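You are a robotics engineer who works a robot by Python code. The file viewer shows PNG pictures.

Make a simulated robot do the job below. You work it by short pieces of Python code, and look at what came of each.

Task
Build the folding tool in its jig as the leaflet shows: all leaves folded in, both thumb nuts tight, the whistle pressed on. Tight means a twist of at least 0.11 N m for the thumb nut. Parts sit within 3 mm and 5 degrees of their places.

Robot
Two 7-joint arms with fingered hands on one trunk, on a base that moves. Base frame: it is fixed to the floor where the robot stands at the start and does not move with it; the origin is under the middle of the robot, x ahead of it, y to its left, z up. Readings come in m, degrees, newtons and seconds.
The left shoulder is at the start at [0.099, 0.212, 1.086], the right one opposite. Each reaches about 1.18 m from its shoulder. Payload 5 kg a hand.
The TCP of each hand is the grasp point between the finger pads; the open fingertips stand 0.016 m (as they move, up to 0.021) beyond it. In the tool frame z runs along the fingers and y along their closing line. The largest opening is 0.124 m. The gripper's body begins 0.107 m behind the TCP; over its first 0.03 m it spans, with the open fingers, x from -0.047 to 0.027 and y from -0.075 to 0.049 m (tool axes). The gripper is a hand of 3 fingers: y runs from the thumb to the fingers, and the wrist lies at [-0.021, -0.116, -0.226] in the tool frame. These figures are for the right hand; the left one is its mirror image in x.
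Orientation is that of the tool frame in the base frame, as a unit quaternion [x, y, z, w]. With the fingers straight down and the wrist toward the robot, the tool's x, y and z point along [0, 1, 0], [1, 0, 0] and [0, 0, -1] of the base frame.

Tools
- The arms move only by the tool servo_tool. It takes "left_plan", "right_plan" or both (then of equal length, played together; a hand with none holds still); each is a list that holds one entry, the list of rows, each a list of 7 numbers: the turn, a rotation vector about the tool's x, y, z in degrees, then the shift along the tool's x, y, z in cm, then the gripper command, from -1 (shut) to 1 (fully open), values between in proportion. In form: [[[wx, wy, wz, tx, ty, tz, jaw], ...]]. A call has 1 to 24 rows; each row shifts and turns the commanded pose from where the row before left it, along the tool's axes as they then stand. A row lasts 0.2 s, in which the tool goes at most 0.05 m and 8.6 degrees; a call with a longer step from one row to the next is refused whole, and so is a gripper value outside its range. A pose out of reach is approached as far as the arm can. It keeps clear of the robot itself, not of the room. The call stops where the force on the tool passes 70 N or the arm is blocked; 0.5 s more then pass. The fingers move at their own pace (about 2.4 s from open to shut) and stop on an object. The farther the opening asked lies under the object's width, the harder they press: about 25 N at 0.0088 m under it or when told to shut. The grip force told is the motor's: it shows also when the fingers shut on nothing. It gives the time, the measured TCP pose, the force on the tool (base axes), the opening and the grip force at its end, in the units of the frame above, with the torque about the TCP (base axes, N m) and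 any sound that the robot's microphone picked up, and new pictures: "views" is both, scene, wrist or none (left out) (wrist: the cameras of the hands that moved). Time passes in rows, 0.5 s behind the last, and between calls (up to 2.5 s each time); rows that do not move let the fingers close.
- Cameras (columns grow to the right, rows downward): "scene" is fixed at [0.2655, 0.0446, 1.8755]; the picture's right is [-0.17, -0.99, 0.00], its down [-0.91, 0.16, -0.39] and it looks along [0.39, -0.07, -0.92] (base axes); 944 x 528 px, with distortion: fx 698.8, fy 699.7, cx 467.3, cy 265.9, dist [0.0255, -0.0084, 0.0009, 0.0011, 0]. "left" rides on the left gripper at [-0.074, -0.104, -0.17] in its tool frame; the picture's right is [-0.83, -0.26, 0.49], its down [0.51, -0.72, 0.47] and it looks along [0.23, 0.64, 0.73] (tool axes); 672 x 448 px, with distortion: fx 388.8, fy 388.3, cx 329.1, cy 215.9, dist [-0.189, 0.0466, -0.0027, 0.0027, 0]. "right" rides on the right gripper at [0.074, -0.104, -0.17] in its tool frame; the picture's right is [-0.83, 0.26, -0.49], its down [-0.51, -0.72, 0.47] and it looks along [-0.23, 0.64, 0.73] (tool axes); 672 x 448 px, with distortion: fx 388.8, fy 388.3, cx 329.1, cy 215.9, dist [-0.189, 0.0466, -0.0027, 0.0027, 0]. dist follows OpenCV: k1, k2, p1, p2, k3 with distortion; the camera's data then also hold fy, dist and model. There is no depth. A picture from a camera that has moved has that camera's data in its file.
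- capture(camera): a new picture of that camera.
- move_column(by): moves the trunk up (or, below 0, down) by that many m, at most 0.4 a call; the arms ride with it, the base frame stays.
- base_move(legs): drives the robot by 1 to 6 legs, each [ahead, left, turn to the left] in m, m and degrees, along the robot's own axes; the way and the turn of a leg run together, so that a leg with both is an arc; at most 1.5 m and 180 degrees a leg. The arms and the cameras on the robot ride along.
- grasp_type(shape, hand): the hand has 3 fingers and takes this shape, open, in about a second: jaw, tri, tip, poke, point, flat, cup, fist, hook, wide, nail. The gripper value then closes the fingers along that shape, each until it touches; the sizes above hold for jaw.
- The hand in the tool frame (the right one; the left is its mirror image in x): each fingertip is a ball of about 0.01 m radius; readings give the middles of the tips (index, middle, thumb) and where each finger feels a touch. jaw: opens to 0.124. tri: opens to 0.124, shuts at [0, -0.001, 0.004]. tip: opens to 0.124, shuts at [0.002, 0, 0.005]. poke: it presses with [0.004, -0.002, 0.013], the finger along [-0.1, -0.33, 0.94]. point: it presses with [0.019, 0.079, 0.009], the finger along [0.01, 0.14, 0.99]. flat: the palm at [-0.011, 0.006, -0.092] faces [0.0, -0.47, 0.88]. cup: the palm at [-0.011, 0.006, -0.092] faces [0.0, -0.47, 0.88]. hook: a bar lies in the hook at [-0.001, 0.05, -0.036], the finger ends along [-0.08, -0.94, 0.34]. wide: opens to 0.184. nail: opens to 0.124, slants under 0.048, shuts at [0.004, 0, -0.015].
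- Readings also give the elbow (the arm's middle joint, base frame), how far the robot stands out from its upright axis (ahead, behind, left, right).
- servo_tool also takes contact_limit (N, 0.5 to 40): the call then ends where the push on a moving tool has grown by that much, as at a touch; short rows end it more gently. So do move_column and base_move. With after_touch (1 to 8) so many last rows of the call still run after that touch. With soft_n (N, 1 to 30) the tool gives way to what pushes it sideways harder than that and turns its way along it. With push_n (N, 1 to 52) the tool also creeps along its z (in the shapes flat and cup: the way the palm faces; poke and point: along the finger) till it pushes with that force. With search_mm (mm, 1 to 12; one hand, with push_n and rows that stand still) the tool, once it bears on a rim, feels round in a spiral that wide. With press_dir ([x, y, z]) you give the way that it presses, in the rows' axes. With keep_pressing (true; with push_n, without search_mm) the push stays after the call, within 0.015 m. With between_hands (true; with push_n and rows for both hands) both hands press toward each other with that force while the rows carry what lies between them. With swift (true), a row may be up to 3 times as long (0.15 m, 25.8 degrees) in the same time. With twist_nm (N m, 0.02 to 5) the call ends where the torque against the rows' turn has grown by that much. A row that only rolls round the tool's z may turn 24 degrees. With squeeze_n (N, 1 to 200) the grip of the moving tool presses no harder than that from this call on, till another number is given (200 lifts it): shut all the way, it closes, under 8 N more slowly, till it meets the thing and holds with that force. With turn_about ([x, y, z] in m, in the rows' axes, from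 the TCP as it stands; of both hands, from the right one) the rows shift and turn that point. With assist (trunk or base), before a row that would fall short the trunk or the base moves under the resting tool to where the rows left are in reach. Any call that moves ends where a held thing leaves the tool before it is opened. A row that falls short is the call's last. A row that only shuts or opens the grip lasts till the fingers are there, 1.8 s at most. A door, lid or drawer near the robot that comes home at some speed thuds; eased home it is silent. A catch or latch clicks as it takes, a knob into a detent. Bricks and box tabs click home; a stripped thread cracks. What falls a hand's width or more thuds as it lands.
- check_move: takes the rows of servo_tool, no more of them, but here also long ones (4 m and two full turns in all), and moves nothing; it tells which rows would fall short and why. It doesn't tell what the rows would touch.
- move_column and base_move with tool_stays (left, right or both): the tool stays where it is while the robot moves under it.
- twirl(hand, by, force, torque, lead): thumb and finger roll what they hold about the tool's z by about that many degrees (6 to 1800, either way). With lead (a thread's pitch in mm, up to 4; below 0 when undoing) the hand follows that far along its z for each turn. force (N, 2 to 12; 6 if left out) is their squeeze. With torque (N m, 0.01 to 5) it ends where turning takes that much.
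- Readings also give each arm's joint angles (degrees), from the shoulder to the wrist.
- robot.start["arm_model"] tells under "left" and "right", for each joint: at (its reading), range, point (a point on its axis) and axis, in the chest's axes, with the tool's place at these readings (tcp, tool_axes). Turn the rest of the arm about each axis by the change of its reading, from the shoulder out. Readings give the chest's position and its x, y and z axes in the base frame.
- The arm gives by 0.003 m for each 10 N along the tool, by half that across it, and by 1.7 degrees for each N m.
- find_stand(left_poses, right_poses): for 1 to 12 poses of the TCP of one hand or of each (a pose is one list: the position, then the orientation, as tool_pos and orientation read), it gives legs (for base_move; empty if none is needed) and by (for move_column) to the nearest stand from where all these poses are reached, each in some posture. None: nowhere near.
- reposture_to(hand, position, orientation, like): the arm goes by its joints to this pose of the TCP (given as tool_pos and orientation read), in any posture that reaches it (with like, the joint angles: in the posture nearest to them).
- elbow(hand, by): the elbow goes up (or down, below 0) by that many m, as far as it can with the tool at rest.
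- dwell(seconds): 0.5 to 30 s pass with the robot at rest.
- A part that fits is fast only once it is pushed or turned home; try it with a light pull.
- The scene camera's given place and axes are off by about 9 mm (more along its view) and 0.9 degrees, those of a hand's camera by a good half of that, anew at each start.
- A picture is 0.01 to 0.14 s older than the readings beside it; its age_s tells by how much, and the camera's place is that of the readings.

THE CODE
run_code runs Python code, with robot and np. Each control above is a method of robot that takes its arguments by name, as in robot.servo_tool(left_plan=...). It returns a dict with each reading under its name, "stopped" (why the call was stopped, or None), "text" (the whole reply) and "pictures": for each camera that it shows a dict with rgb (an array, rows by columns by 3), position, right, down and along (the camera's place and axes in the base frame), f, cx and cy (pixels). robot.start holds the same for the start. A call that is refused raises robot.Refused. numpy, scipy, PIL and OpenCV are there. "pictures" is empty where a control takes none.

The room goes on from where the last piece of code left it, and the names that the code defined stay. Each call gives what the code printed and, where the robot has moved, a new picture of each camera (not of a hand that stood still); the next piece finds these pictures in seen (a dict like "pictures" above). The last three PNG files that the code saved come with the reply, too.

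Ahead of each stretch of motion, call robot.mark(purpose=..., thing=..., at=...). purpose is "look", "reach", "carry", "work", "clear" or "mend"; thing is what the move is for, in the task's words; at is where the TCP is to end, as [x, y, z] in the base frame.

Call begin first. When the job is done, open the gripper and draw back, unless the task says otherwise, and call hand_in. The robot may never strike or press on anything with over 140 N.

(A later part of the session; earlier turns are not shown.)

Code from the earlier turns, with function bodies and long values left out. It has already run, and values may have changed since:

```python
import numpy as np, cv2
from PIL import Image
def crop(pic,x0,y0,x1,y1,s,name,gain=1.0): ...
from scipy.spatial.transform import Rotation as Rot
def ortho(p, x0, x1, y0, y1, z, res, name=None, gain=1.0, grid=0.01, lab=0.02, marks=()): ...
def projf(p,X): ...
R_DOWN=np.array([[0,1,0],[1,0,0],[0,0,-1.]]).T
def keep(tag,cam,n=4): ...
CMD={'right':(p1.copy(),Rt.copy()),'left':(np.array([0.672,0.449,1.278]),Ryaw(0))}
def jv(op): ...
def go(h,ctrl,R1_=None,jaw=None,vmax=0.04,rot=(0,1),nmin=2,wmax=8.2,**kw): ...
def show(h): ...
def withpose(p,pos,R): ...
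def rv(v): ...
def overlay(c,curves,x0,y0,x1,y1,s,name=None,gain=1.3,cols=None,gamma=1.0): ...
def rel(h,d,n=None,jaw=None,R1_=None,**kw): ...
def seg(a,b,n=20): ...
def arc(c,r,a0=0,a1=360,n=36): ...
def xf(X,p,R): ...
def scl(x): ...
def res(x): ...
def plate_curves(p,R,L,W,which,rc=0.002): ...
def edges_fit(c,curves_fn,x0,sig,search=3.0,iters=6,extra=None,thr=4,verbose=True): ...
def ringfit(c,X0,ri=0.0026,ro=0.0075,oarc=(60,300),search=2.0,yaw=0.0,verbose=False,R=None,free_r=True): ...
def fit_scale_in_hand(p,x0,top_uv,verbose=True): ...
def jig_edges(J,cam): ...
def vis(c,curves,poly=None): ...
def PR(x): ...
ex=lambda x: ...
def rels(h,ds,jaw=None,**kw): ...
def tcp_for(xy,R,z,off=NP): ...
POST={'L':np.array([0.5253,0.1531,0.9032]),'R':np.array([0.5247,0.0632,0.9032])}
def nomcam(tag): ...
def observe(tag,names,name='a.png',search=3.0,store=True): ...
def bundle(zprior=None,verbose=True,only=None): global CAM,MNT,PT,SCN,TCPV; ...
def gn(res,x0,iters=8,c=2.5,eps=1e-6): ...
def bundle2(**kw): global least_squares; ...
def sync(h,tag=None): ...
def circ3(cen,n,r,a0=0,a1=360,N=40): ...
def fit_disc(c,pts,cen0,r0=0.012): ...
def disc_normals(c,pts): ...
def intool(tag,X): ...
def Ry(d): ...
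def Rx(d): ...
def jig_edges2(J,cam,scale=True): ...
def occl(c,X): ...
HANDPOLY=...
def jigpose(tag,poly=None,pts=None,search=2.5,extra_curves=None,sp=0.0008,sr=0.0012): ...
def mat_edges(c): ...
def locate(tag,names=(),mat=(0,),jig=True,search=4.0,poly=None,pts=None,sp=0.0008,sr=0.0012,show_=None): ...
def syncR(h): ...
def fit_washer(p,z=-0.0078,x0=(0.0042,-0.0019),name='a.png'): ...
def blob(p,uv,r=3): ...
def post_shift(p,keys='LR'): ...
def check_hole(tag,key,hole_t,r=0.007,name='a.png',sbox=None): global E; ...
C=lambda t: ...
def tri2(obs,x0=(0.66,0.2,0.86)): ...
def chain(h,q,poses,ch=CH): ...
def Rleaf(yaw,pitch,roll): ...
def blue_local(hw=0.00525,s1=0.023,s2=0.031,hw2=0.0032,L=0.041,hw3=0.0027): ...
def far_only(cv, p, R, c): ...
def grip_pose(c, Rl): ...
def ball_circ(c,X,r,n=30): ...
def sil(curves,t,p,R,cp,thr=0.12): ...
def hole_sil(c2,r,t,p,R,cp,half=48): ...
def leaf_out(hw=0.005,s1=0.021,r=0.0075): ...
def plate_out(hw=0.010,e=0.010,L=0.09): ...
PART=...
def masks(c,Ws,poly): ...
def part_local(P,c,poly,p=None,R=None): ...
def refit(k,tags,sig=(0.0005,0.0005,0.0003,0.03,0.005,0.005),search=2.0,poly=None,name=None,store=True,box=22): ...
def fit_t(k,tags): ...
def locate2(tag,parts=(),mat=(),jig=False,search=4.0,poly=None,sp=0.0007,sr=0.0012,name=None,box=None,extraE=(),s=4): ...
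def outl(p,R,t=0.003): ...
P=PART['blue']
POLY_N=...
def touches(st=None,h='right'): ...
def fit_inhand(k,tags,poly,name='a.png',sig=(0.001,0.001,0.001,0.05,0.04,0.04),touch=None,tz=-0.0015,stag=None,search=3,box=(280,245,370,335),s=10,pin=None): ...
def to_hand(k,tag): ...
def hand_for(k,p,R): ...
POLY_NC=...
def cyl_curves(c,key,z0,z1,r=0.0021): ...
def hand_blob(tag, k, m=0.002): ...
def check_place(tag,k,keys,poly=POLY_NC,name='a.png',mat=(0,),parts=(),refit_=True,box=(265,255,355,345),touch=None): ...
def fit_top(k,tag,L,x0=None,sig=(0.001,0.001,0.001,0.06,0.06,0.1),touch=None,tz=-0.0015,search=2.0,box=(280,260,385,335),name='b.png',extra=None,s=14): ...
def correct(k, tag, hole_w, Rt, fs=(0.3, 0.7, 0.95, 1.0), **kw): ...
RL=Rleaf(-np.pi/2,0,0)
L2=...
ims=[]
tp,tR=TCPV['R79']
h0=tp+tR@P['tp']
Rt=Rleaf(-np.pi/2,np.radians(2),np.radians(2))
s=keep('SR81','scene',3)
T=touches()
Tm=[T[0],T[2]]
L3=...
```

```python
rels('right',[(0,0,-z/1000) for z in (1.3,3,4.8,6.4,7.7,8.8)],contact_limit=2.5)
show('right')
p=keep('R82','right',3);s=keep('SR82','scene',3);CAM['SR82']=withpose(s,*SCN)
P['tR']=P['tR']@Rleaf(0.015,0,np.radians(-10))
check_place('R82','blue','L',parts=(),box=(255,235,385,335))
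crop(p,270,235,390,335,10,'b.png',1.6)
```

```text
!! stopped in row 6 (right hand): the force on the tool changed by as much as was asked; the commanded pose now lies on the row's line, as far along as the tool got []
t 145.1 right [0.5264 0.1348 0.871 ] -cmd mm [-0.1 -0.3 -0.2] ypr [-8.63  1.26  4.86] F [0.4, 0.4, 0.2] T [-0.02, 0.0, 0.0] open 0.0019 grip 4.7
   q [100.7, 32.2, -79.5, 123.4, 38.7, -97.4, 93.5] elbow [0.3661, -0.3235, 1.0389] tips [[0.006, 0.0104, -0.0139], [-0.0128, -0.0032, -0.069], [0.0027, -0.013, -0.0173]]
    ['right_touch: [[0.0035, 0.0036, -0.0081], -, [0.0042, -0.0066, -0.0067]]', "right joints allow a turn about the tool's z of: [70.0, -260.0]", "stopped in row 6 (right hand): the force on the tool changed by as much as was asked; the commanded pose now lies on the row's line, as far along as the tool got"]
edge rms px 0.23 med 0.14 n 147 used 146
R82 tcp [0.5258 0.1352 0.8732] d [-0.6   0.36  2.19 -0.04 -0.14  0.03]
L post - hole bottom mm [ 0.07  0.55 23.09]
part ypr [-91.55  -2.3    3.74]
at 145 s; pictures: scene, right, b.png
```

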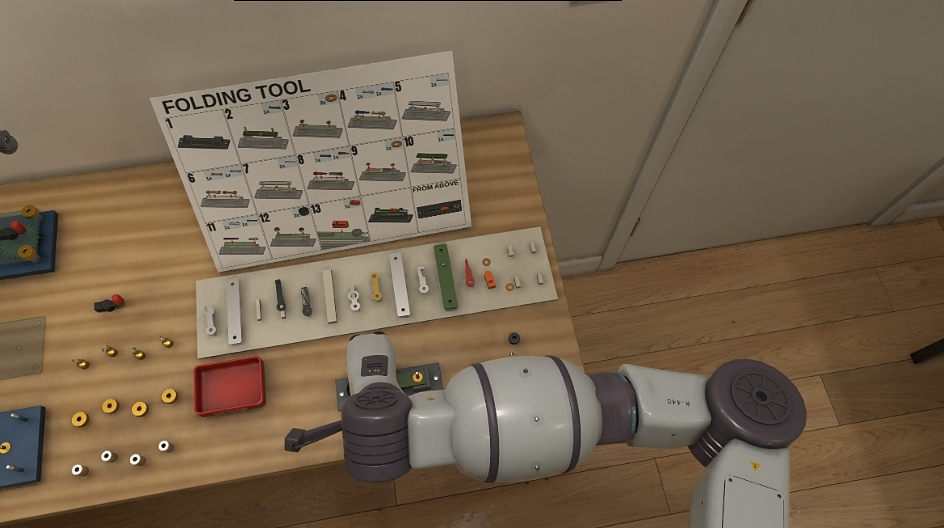

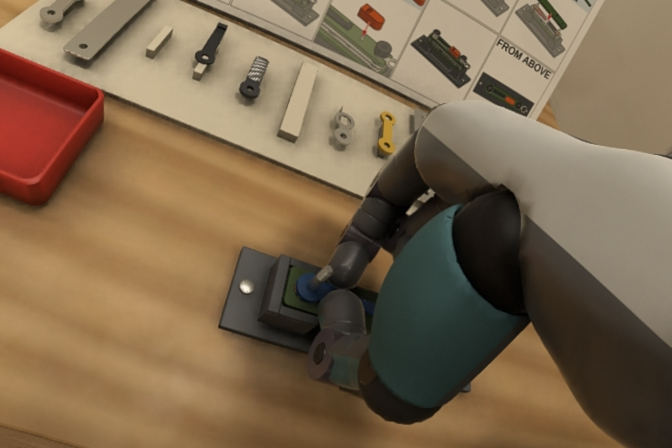

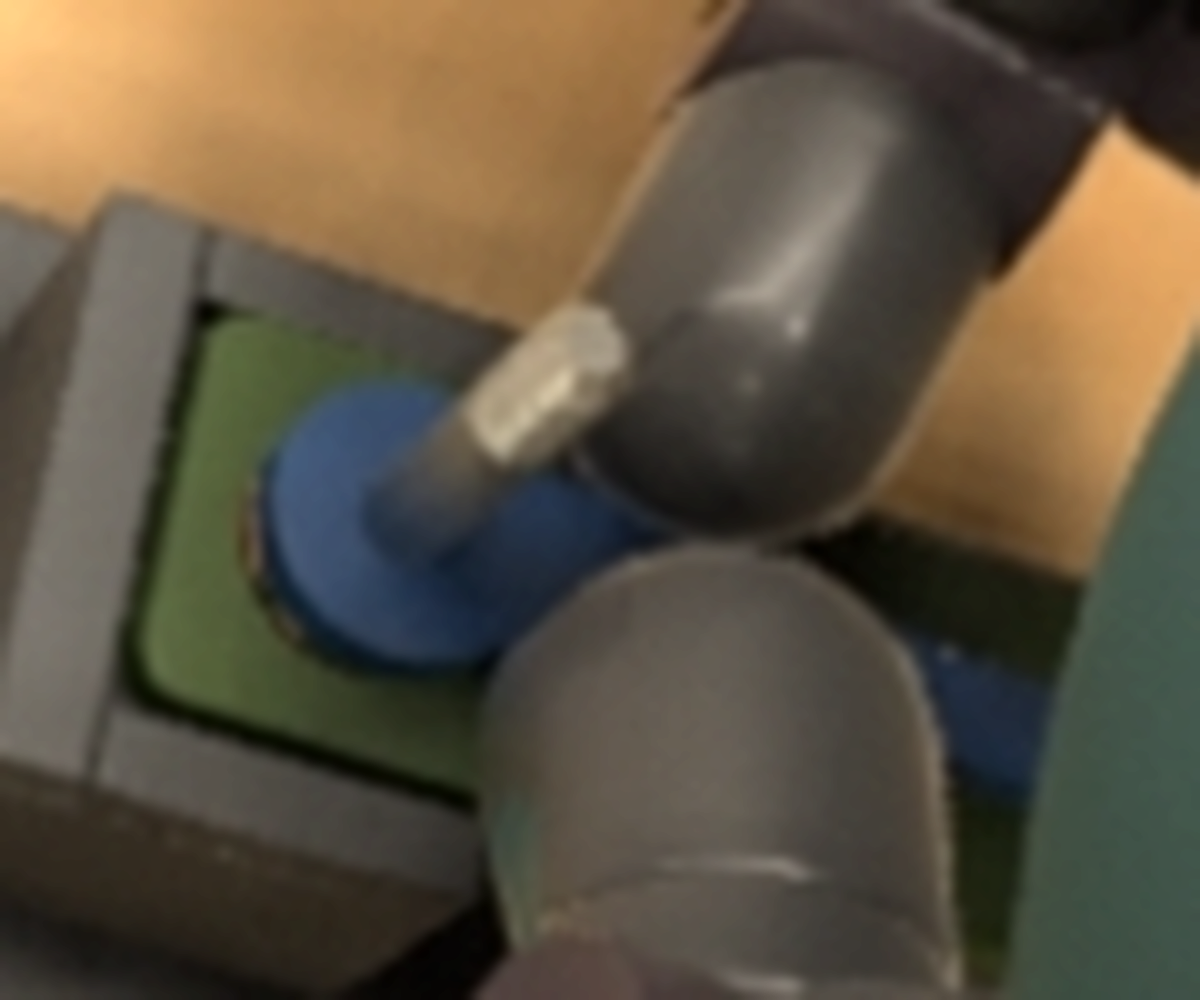

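```python
sync('right','R82');syncR('right')
robot.mark(purpose='clear',thing='blue driver leaf',at=[0.526,0.132,0.912])
rels('right',[(0,0,0.0001),(0,0,0.0003),(0,-0.0005,0.003),(0,-0.001,0.012),(0,-0.002,0.025),(0,-0.003,0.036),(0,-0.003,0.039)],jaw=jv(0.012))
show('right')
p=keep('R83','right',3);s=keep('SR83','scene',3);CAM['SR83']=withpose(s,*SCN)
tp,tR,E=locate2('R83',[],mat=(0,),jig=True,poly=POLY_N,search=5)
P['p']=np.r_[POST['L'][:2],0.8802];P['R']=RL
overlay(CAM['R83'],outl(P['p'],P['R']),240,270,380,390,9,'a.png',gain=1.6,gamma=0.75,cols=[(255,0,255)]*9+[(0,255,255)]*9)
```

```text
t 147.8 right [0.5266 0.1324 0.9098] -cmd mm [ 0.8  0.2 -2.4] ypr [-8.63  1.26  4.86] F [-0.2, 0.9, 0.6] T [-0.01, -0.03, -0.02] open 0.0121 grip 0.0
   q [102.7, 32.1, -76.5, 124.3, 42.1, -100.1, 92.5] elbow [0.3691, -0.3246, 1.0511] tips [[0.0052, 0.0162, -0.0148], [-0.0129, -0.004, -0.0566], [0.0026, -0.0169, -0.0178]]
    ["right joints allow a turn about the tool's z of: [70.0, -260.0]"]
edge rms px 0.20 med 0.11 n 158 used 158
R83 tcp [0.5259 0.1326 0.9117] d [-0.71  0.23  1.86 -0.02 -0.11  0.03]
at 148 s; pictures: scene, right, a.png
```

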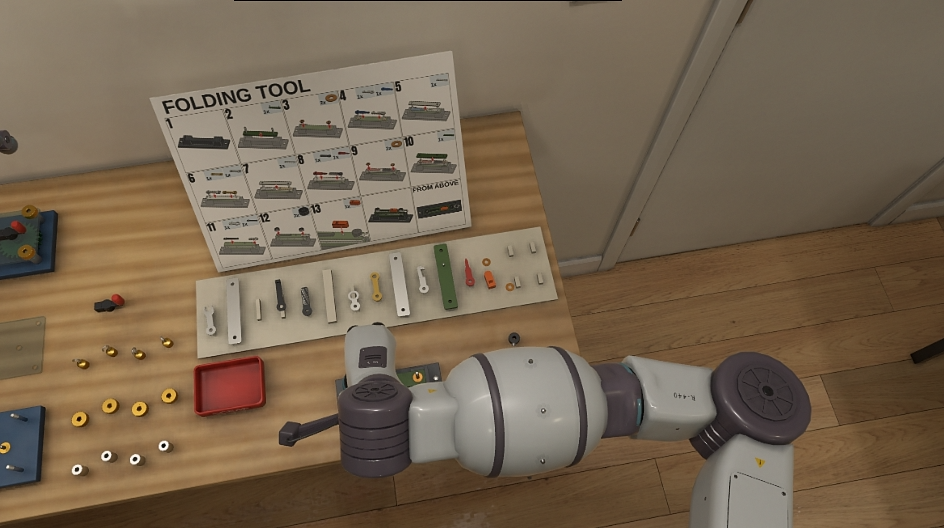

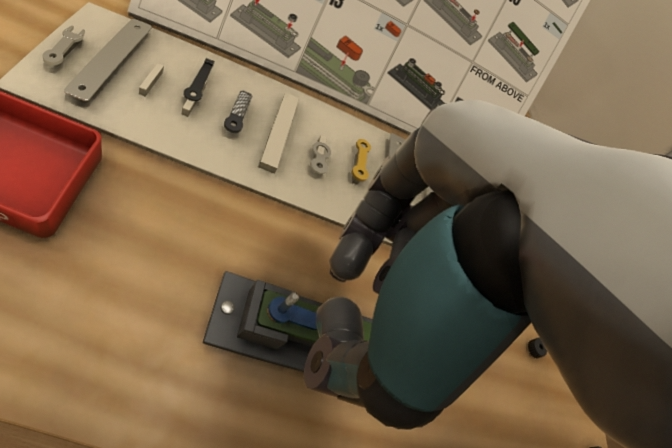

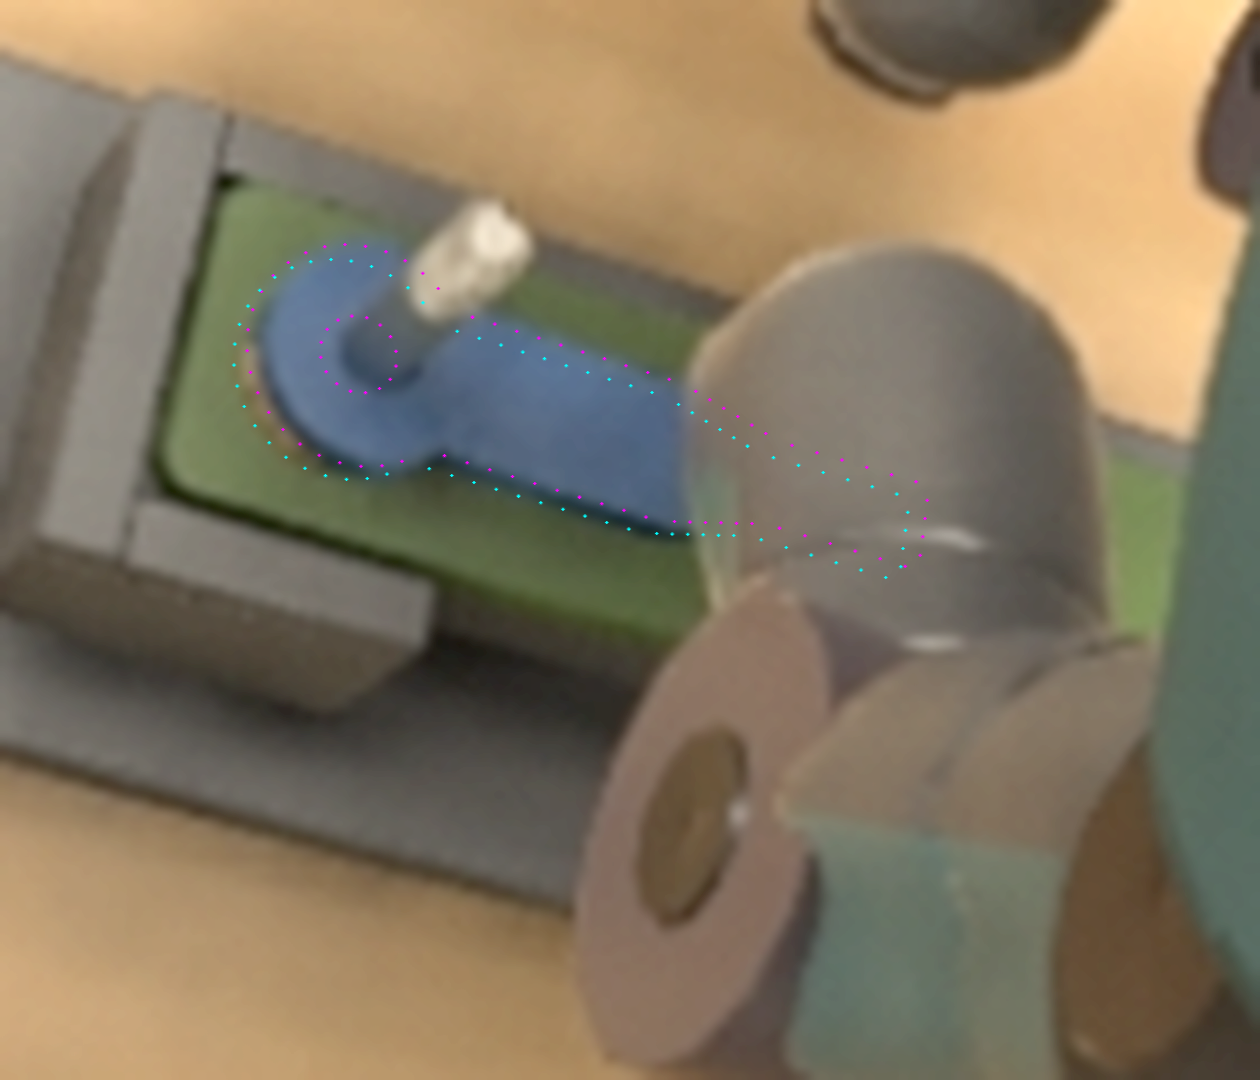

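```python
good=[]
for t in CAM:
    if t[0]!='R': continue
    c=CAM[t];uv=projf(c,np.array([[0.67,0.032,0.8665],[0.71,0.032,0.8665]]))
    d=np.linalg.norm(c['position']-[0.68,0.032,0.866])
    if all(vis(c,[np.array([[0.662,0.032,0.8665],[0.71,0.032,0.8665]])],HANDPOLY['right'])[0]): good.append((t,round(d,3),np.round(uv[0])))
print(good)
ims=[ortho(CAM[t],0.655,0.72,0.01,0.055,0.8665,0.0001,'x.png',gain=1.1,grid=0.005,lab=0.01) for t in [g[0] for g in good][:4]]
Image.fromarray(np.hstack(ims)).save('a.png')
ortho(CAM['SR83'],0.62,0.75,-0.19,0.16,0.866,0.0002,'b.png',gain=1.1)
```

```text
[('R16', np.float64(0.236), array([177., 148.])), ('R2', np.float64(0.572), array([ 11., 219.])), ('R17', np.float64(0.217), array([191., 119.])), ('R18', np.float64(0.216), array([190., 117.])), ('R19', np.float64(0.225), array([185., 135.])), ('R20', np.float64(0.23), array([181., 147.])), ('R21', np.float64(0.222), array([181., 136.])), ('R25', np.float64(0.237), array([178., 159.])), ('R26', np.float64(0.339), array([341.,  86.])), ('R27', np.float64(0.331), array([347.,  72.])), ('R28', np.float64(0.34), array([337.,  86.]))]
at 148 s; pictures: x.png, a.png, b.png
```

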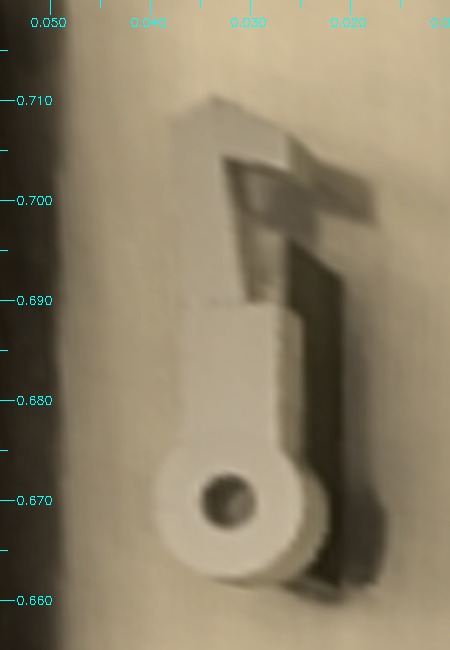

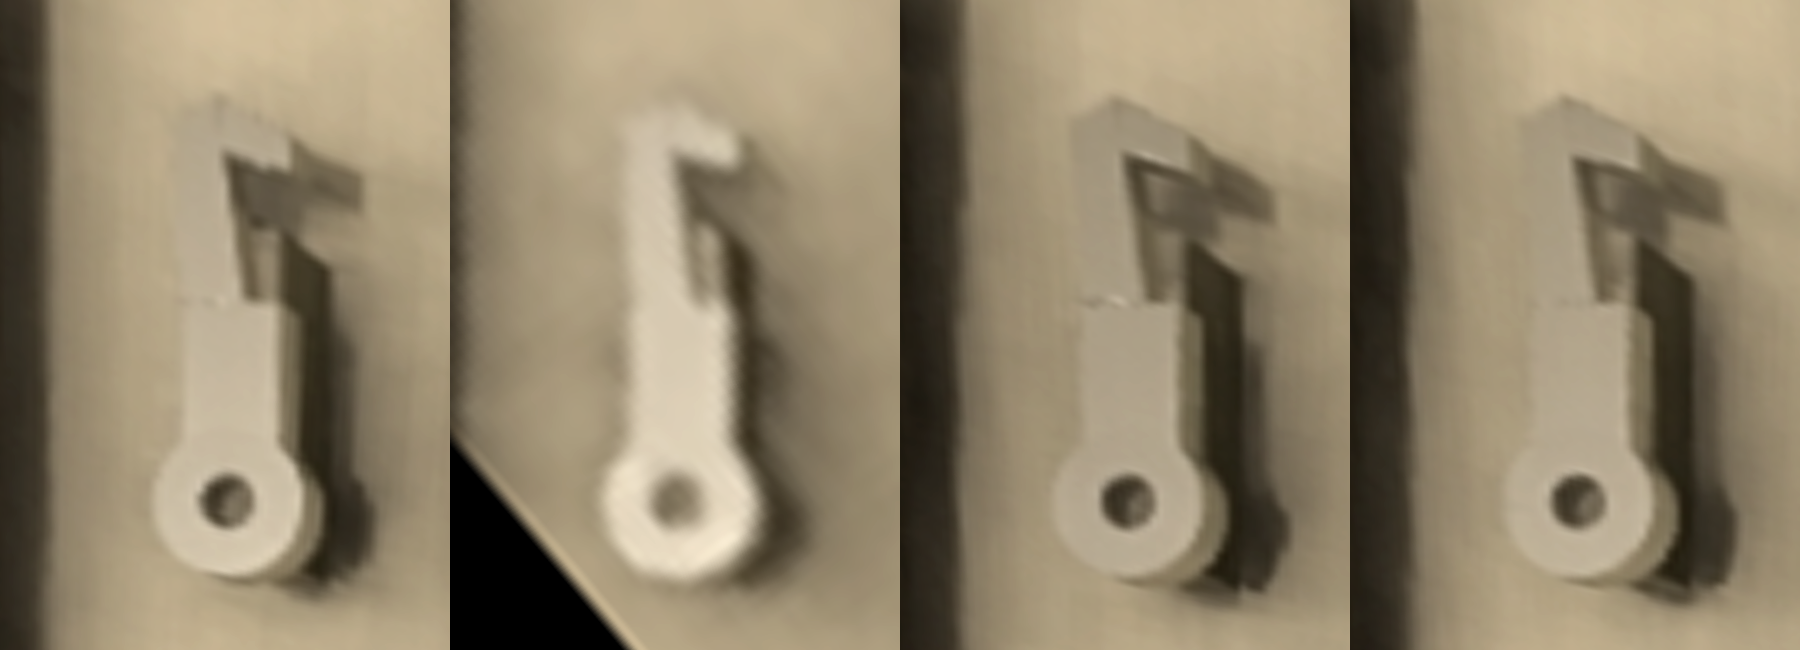

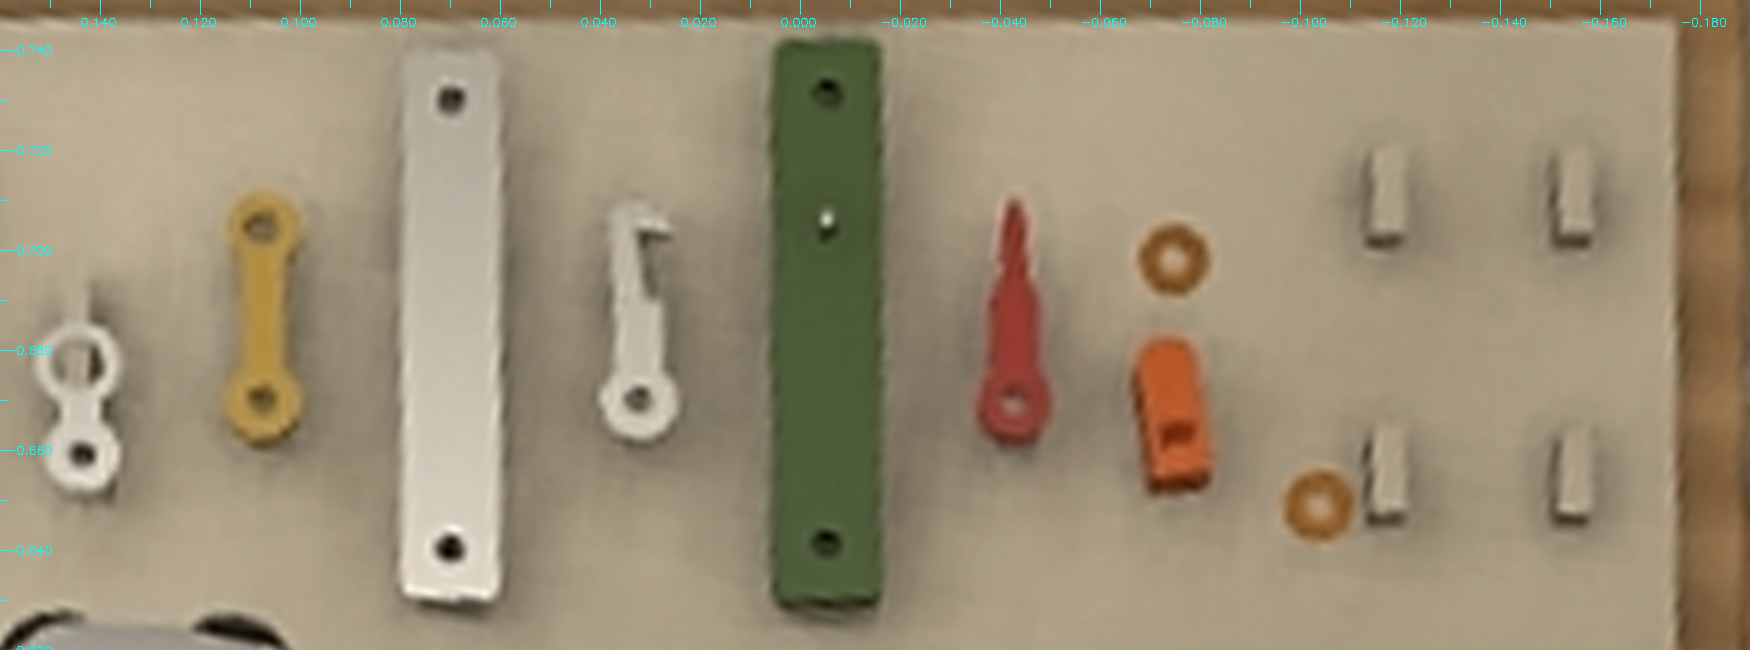

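```python
NG2=np.array([0.0,-0.0010,-0.0065]);FL=np.diag([-1.,1,-1])
def plan_grip(k,s=0.0155,depth=0.002,yaw=8,pitch=1,roll=2,lat=0.0,ng=NG2):
    P=PART[k];P['tR']=FL@Rleaf(*np.radians([yaw,pitch,roll]));P['tp']=ng-P['tR']@[s,lat,-depth]
    return hand_for(k,P['p'],P['R'])
PART['opener']['out']=leaf_out(s1=0.019)
refit('opener',['R16','R17','R19','R20','R25'],sig=(0.0003,0.0003,0.0002,0.02,0.002,0.002),name='a.png')
P=PART['opener'];print(P['p'])
pg,Rg=plan_grip('opener');print(pg,Rot.from_matrix(Rg@R_DOWN.T).as_euler('ZYX',degrees=True))
sync('right','R83');syncR('right');p0=CMD['right'][0]
robot.mark(purpose='reach',thing='opener leaf',at=[float(v) for v in pg])
go('right',[p0+[0.03,-0.01,0.02],pg+[-0.01,0,0.06],pg+[0,0,0.012]],Rg,jaw=jv(0.008),vmax=0.03,rot=(0,0.92),wmax=8.3)
show('right')
p=keep('R84','right',3);s=keep('SR84','scene',3);CAM['SR84']=withpose(s,*SCN)
tp,tR,E=locate2('R84',['opener','yellow','top','ring'],mat=(),poly=POLY_N,search=5,name='a.png',box=(200,130,440,448),s=5)
print('pinch in leaf',np.round(P['R'].T@(tp+tR@NG2-P['p'])*1000,1),'move',np.round((pg-tp)*1000,1))
```

```text
edge rms px 0.17 med 0.12 n 330 used 292
opener d [ 0.02  0.03 -0.02] [-0.38  0.02  0.04]
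[0.67   0.0324 0.8663]
[0.6855 0.0331 0.8578] [81.6175  2.0812  0.6979]
t 151.1 right [0.686  0.034  0.8664] -cmd mm [ 0.5  0.9 -3.4] ypr [81.52  1.79  0.9 ] F [-0.6, 0.4, 0.7] T [-0.01, 0.04, 0.05] open 0.008 grip 0.1
   q [103.8, 36.8, -72.9, 83.4, 98.5, -67.6, -41.0] elbow [0.3562, -0.3597, 1.069] tips [[0.0057, 0.0139, -0.0134], [-0.0129, -0.004, -0.0566], [0.0029, -0.0152, -0.0178]]
    ["right joints allow a turn about the tool's z of: [200.0, -130.0]"]
edge rms px 0.24 med 0.17 n 216 used 166
R84 tcp [0.6864 0.0337 0.8665] d [ 0.44 -0.3   0.12 -0.03 -0.02  0.01]
pinch in leaf [16.4  0.6  6.7] move [-0.9 -0.6 -8.7]
at 151 s; pictures: scene, right, a.png
```

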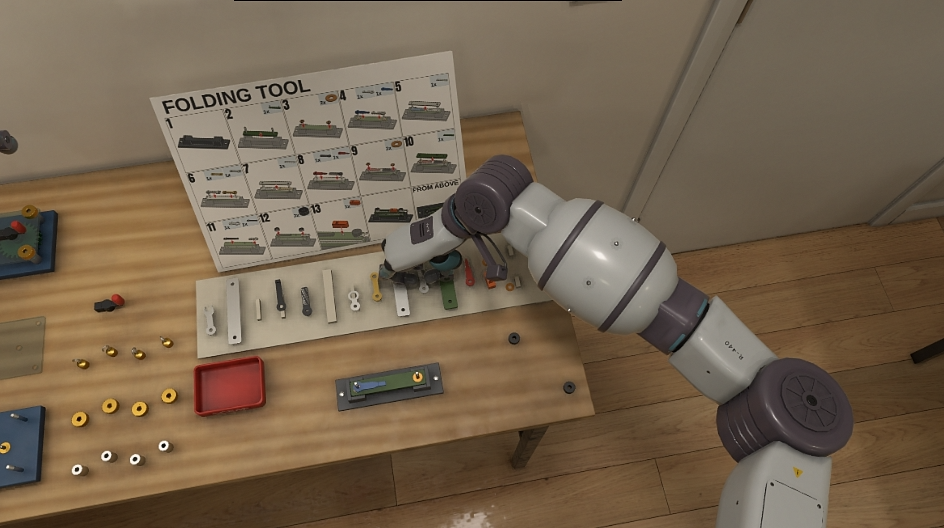

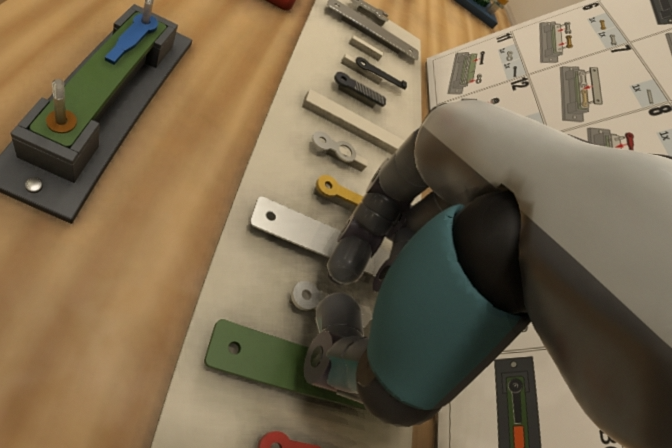

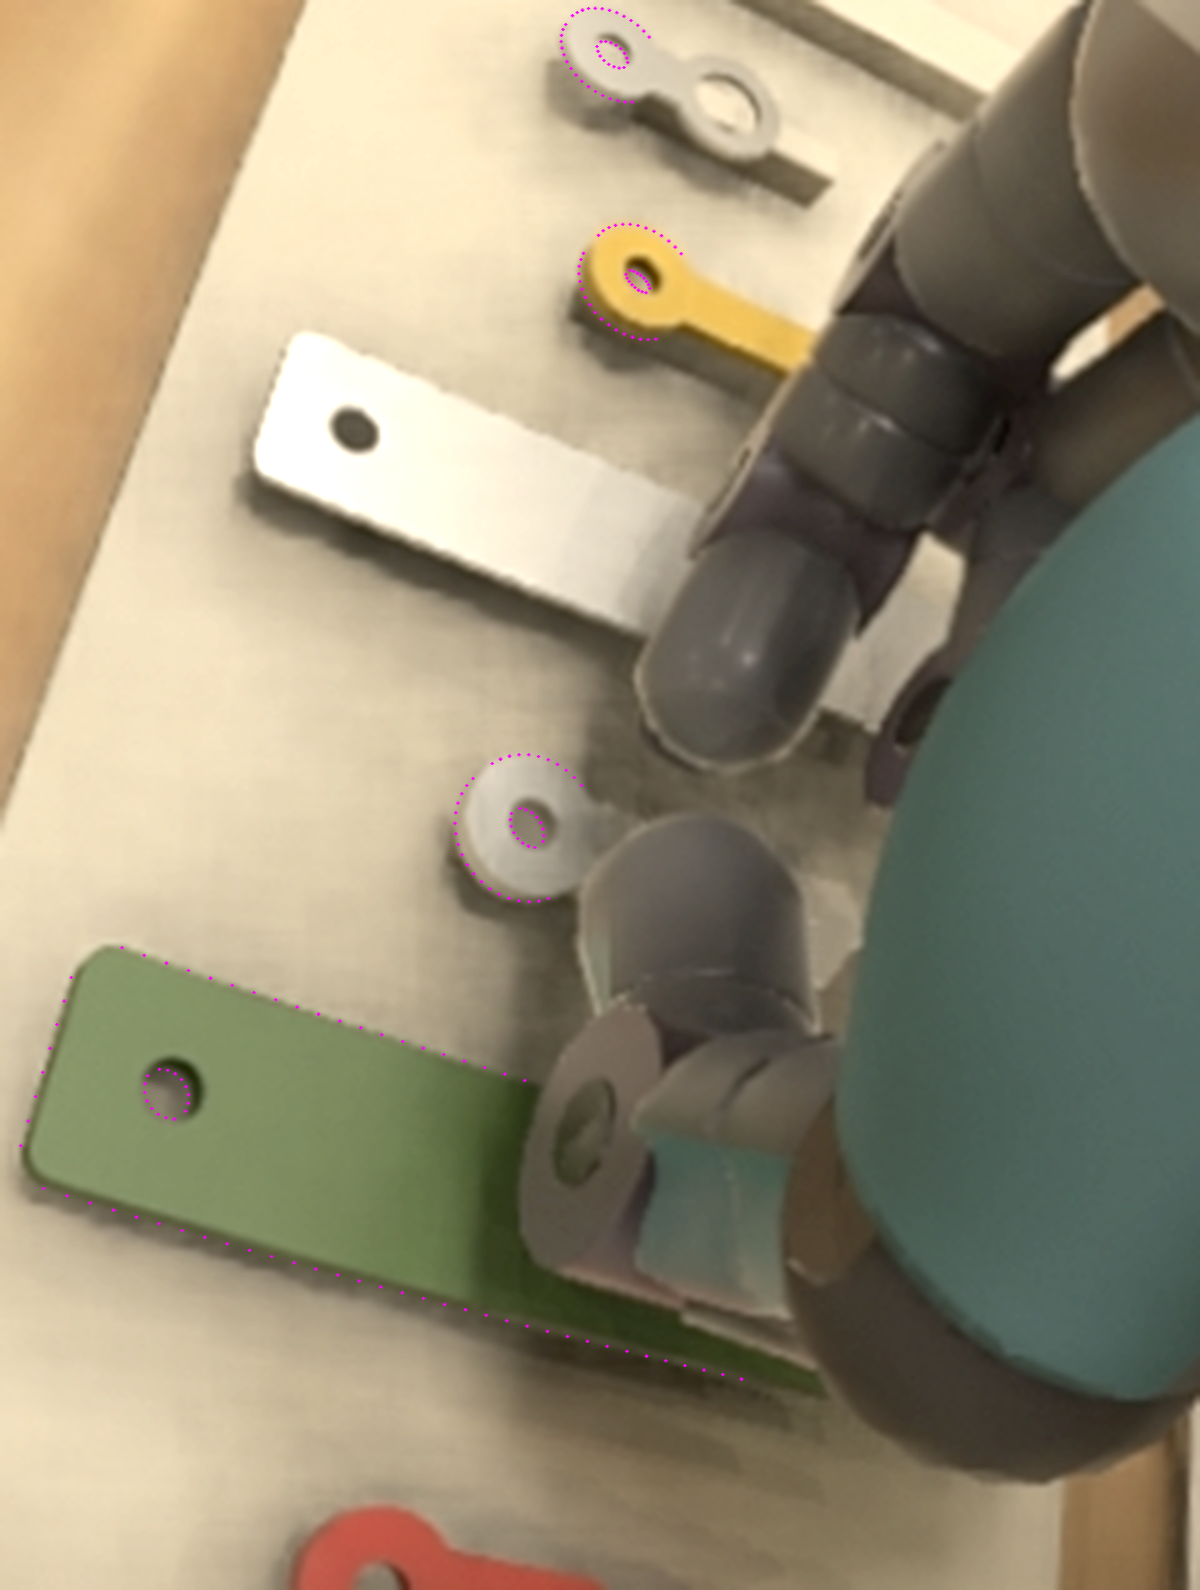

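```python
sync('right','R84');syncR('right')
rels('right',[(-0.0003,-0.0003,-0.0015),(-0.0004,-0.0004,-0.004),(-0.0004,-0.0004,-0.006),(-0.0004,-0.0004,-0.0075),(-0.0004,-0.0004,-0.0085)],contact_limit=2.5)
show('right')
p=keep('R85','right',3)
tp,tR,E=locate2('R85',['opener','yellow','top','ring'],mat=(),poly=POLY_N,search=5,name='a.png',box=(230,190,400,400),s=6)
print('pinch in leaf',np.round(P['R'].T@(tp+tR@NG2-P['p'])*1000,1),'move',np.round((pg-tp)*1000,1))
```

```text
t 152.3 right [0.6865 0.0327 0.8599] -cmd mm [ 0.5 -0.6  1.9] ypr [81.52  1.79  0.9 ] F [-0.4, 0.3, 0.1] T [-0.02, -0.01, 0.01] open 0.008 grip 0.1
   q [103.2, 36.8, -72.9, 83.3, 98.2, -67.2, -41.3] elbow [0.353, -0.3595, 1.0621] tips [[0.0057, 0.0139, -0.0134], [-0.0129, -0.004, -0.0566], [0.0029, -0.0152, -0.0178]]
    ["right joints allow a turn about the tool's z of: [200.0, -130.0]"]
edge rms px 0.24 med 0.18 n 201 used 158
R85 tcp [0.6861 0.0323 0.8592] d [-0.41 -0.37 -0.71 -0.06 -0.01 -0.02]
pinch in leaf [16.1 -0.8 -0.6] move [-0.6  0.7 -1.4]
at 152 s; pictures: scene, right, a.png
```

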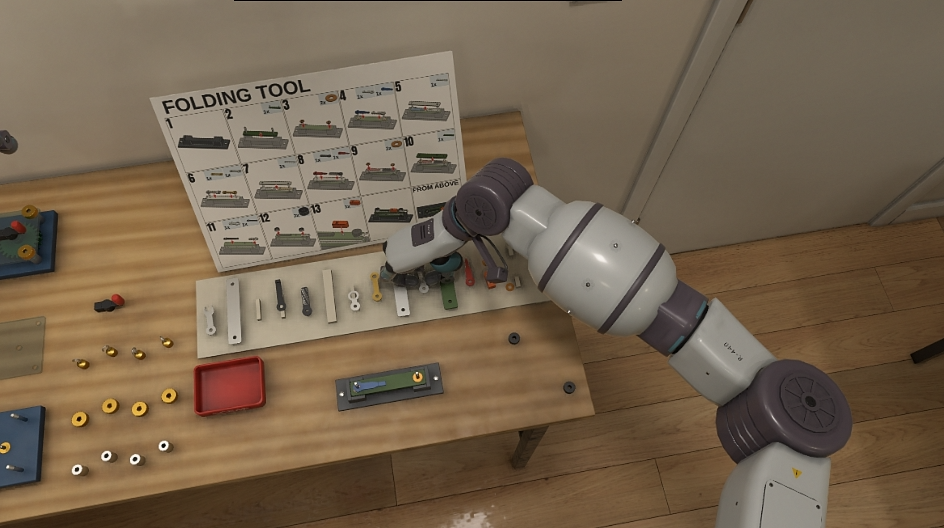

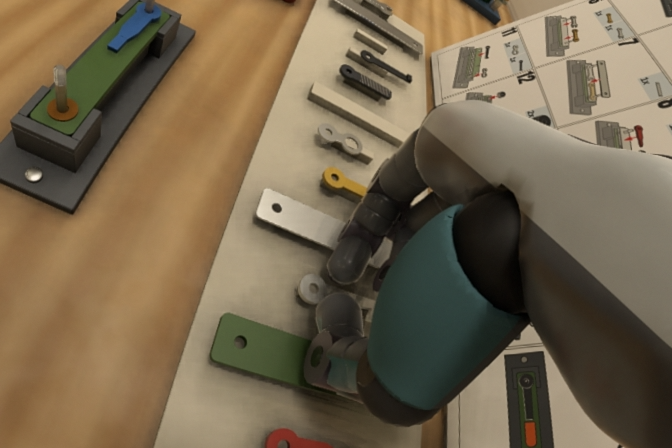

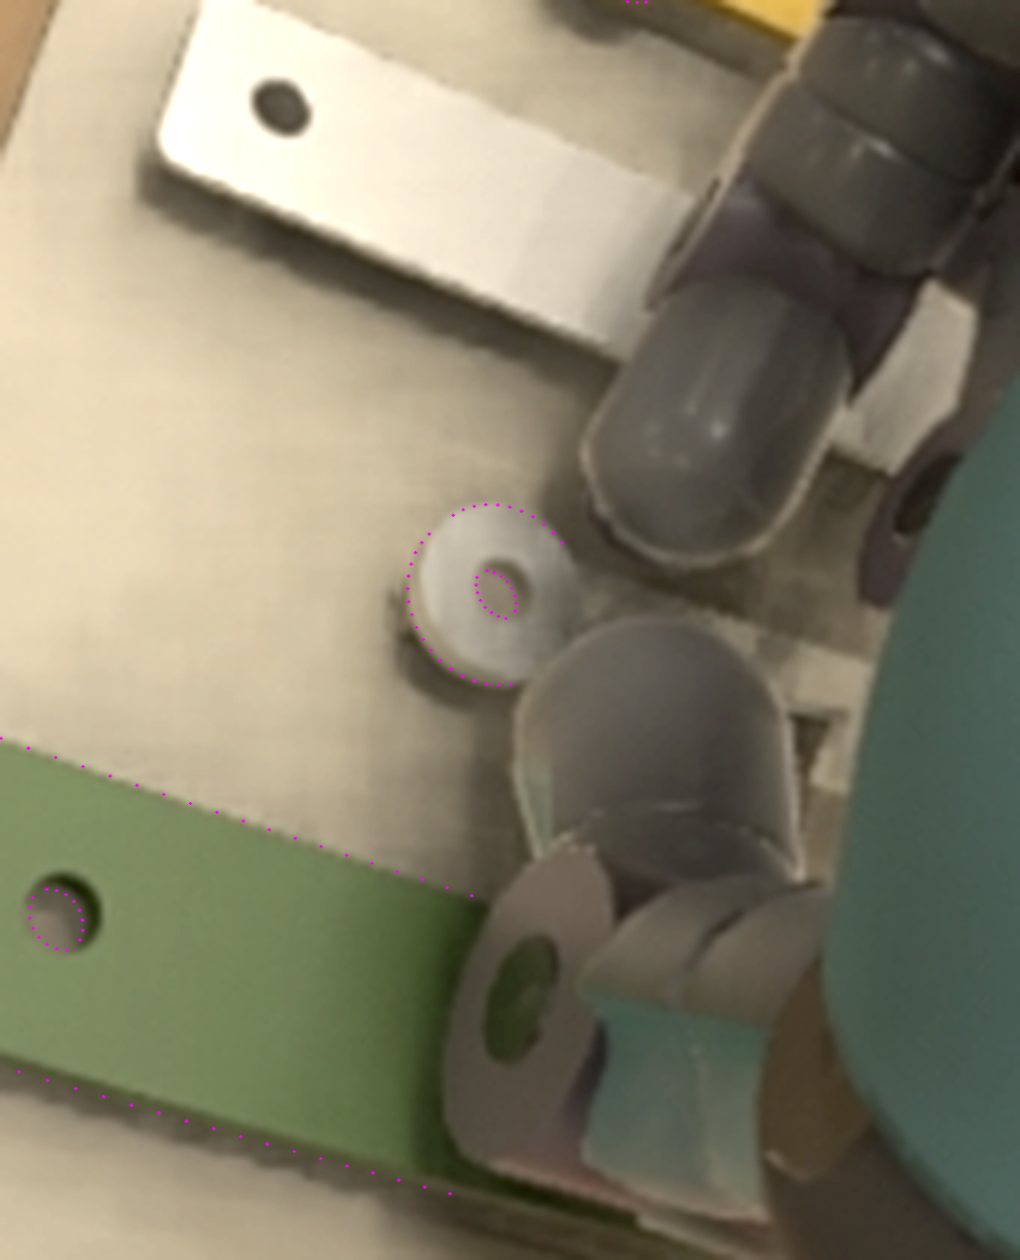

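```python
rels('right',[(0,0.0002,-0.0008),(0,0.0003,-0.0015)],contact_limit=2.5)
show('right')
p=keep('R86','right',3)
def fit_plate(k,tags,poly):
    P=PART[k];cams=[C(t) for t in tags]
    Ls=[part_local(P,c,poly if c['cam']!='scene' else []) for c in cams]
    hw0=np.abs(P['out'][0][0,1]);e0=-P['out'][3][0,0]
    def f(x):
        out=[]
        for L_ in Ls:
            o=[]
            for X in L_:
                Y=X.copy();Y[:,2]*=x[4]/P['t']
                if np.allclose(np.abs(X[:,1]),hw0): Y[:,1]*=x[5]/hw0
                if np.allclose(X[:,0],-e0): Y[:,0]=-x[6]
                if np.allclose(X[:,0],0.09+e0): Y[:,0]=0.09+x[6]
                o.append(xf(Y,P['p']+x[:3],P['R']@Rleaf(x[3],0,0)))
            out.append(o)
        return out
    x=edges_fit(cams,f,[0,0,0,0,P['t'],hw0,e0],[0.0005]*3+[0.01,0.001,0.001,0.001],search=2.5);print(k,np.round(x*1000,2));return x
x=fit_plate('top',['R3','R16','R19','R25','R26','R84'],HANDPOLY['right'])
x2=fit_plate('liner2',['R3','R16','R19','R25','R84','R15'],HANDPOLY['right'])
tp,tR,E=locate2('R86',['opener','yellow','red','ring','file'],mat=(),jig=True,poly=POLY_N,search=5,name='a.png',box=(230,190,400,400),s=6)
print('pinch in leaf',np.round(P['R'].T@(tp+tR@NG2-P['p'])*1000,1),'move',np.round((pg-tp)*1000,1))
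```

```text
t 153.0 right [0.6869 0.0333 0.8573] -cmd mm [ 0.9 -0.3  0.8] ypr [81.52  1.79  0.9 ] F [0.9, -0.4, 0.5] T [0.0, 0.0, 0.01] open 0.0081 grip 0.1
   q [103.0, 36.8, -72.9, 83.3, 98.2, -67.1, -41.4] elbow [0.3542, -0.3608, 1.0629] tips [[0.0057, 0.0139, -0.0134], [-0.0129, -0.004, -0.0566], [0.0029, -0.0152, -0.0178]]
    ['right_touch: [[0.0041, 0.0274, -0.008], -, -]', "right joints allow a turn about the tool's z of: [200.0, -130.0]"]
edge rms px 0.19 med 0.11 n 592 used 495
top [ 0.09  1.09 -0.21 -2.12  3.91 10.02 11.04]
edge rms px 0.23 med 0.17 n 656 used 624
liner2 [ 0.35  0.14 -0.32 -0.67  0.37 10.04  9.89]
edge rms px 0.24 med 0.18 n 319 used 296
R86 tcp [0.6861 0.0322 0.8573] d [-0.77 -1.07 -0.04  0.01  0.02  0.11]
pinch in leaf [16.1 -0.9 -2.5] move [-0.6  0.8  0.5]
at 153 s; pictures: scene, a.png
```

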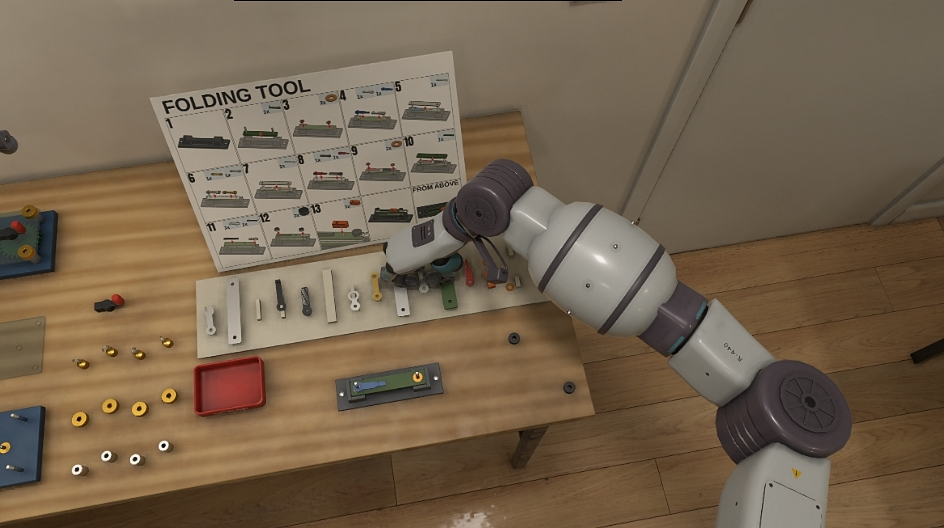

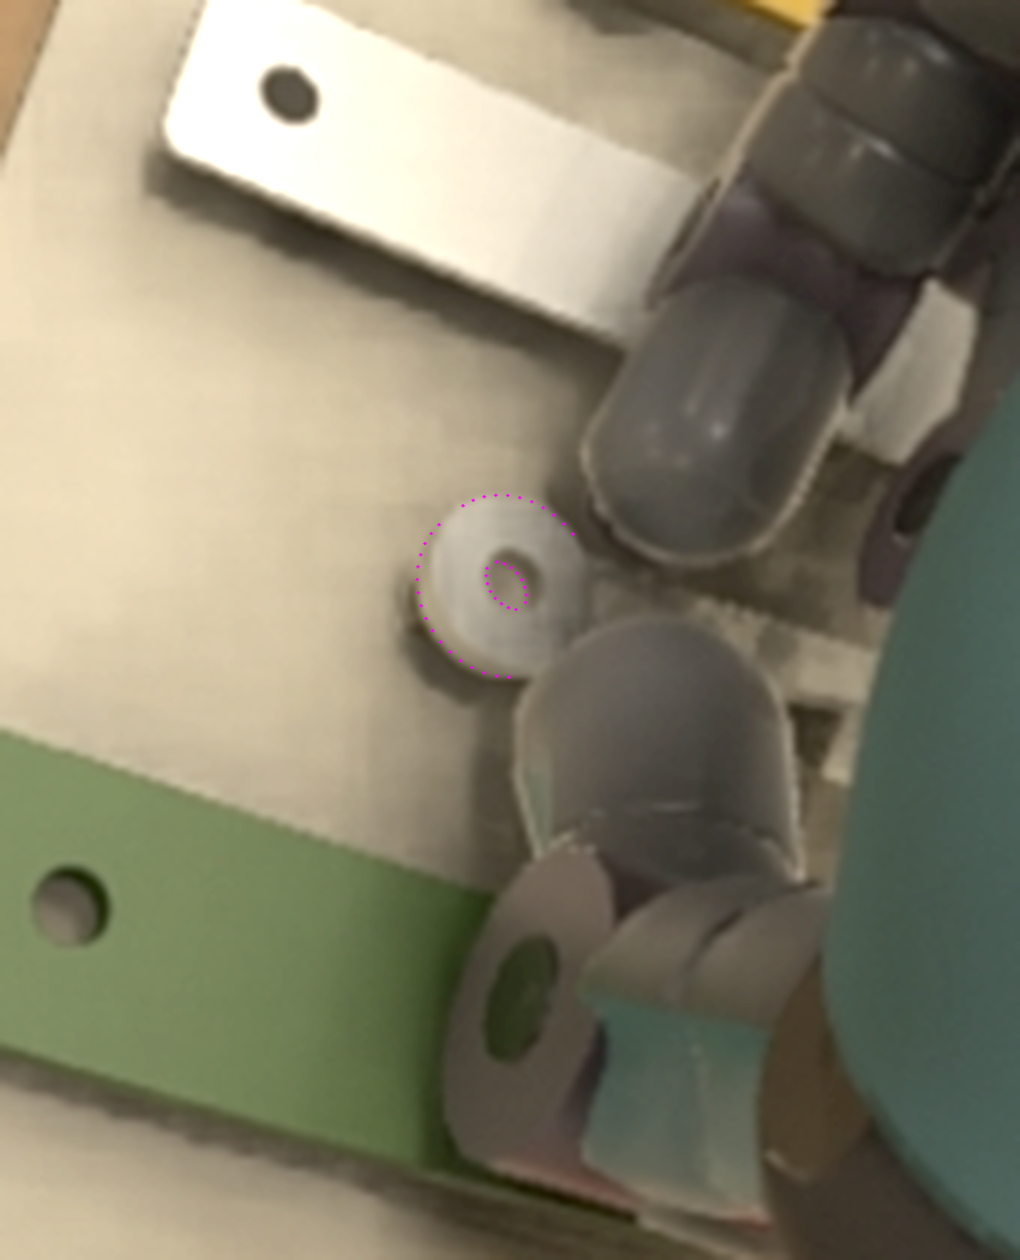

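```python
rels('right',[(0,0.0004,0.0002),(0,0.0004,0.0002),(0,0.0004,0.0002)],jaw=-1,squeeze_n=5)
show('right')
p=keep('R87','right',3)
tp,tR,E=locate2('R87',['yellow','red','ring','file'],mat=(),jig=True,poly=POLY_N,search=5)
overlay(CAM['R87'],[xf(X,P['p'],P['R']) for X in part_local(P,CAM['R87'],POLY_NC)],240,190,390,360,7,'a.png',gain=1.4,gamma=0.8,cols=[(255,0,255)]*20)
print('pinch in leaf',np.round(P['R'].T@(tp+tR@NG2-P['p'])*1000,1))
```

```text
t 154.6 right [0.6856 0.0327 0.857 ] -cmd mm [-0.4 -1.3  0.3] ypr [81.52  1.79  0.9 ] F [0.7, 0.7, 0.4] T [-0.01, 0.0, 0.03] open 0.0035 grip 4.7
   q [103.1, 36.7, -72.9, 83.2, 98.1, -67.1, -41.3] elbow [0.3559, -0.3604, 1.062] tips [[0.0068, 0.0096, -0.0148], [-0.0127, -0.004, -0.0676], [0.0032, -0.0135, -0.0157]]
    ['left_mean force: [-0.05, -0.2, -0.07]', 'right_mean force: [-0.39, -0.02, 0.18]', 'right_touch: [[0.004, 0.0033, -0.0095], -, [0.0056, -0.0062, -0.0065]]', "right joints allow a turn about the tool's z of: [200.0, -130.0]"]
edge rms px 0.23 med 0.17 n 276 used 251
R87 tcp [0.6863 0.0331 0.8573] d [ 0.69  0.45  0.33 -0.    0.02  0.1 ]
pinch in leaf [16.3  0.1 -2.5]
at 155 s; pictures: scene, right, a.png
```

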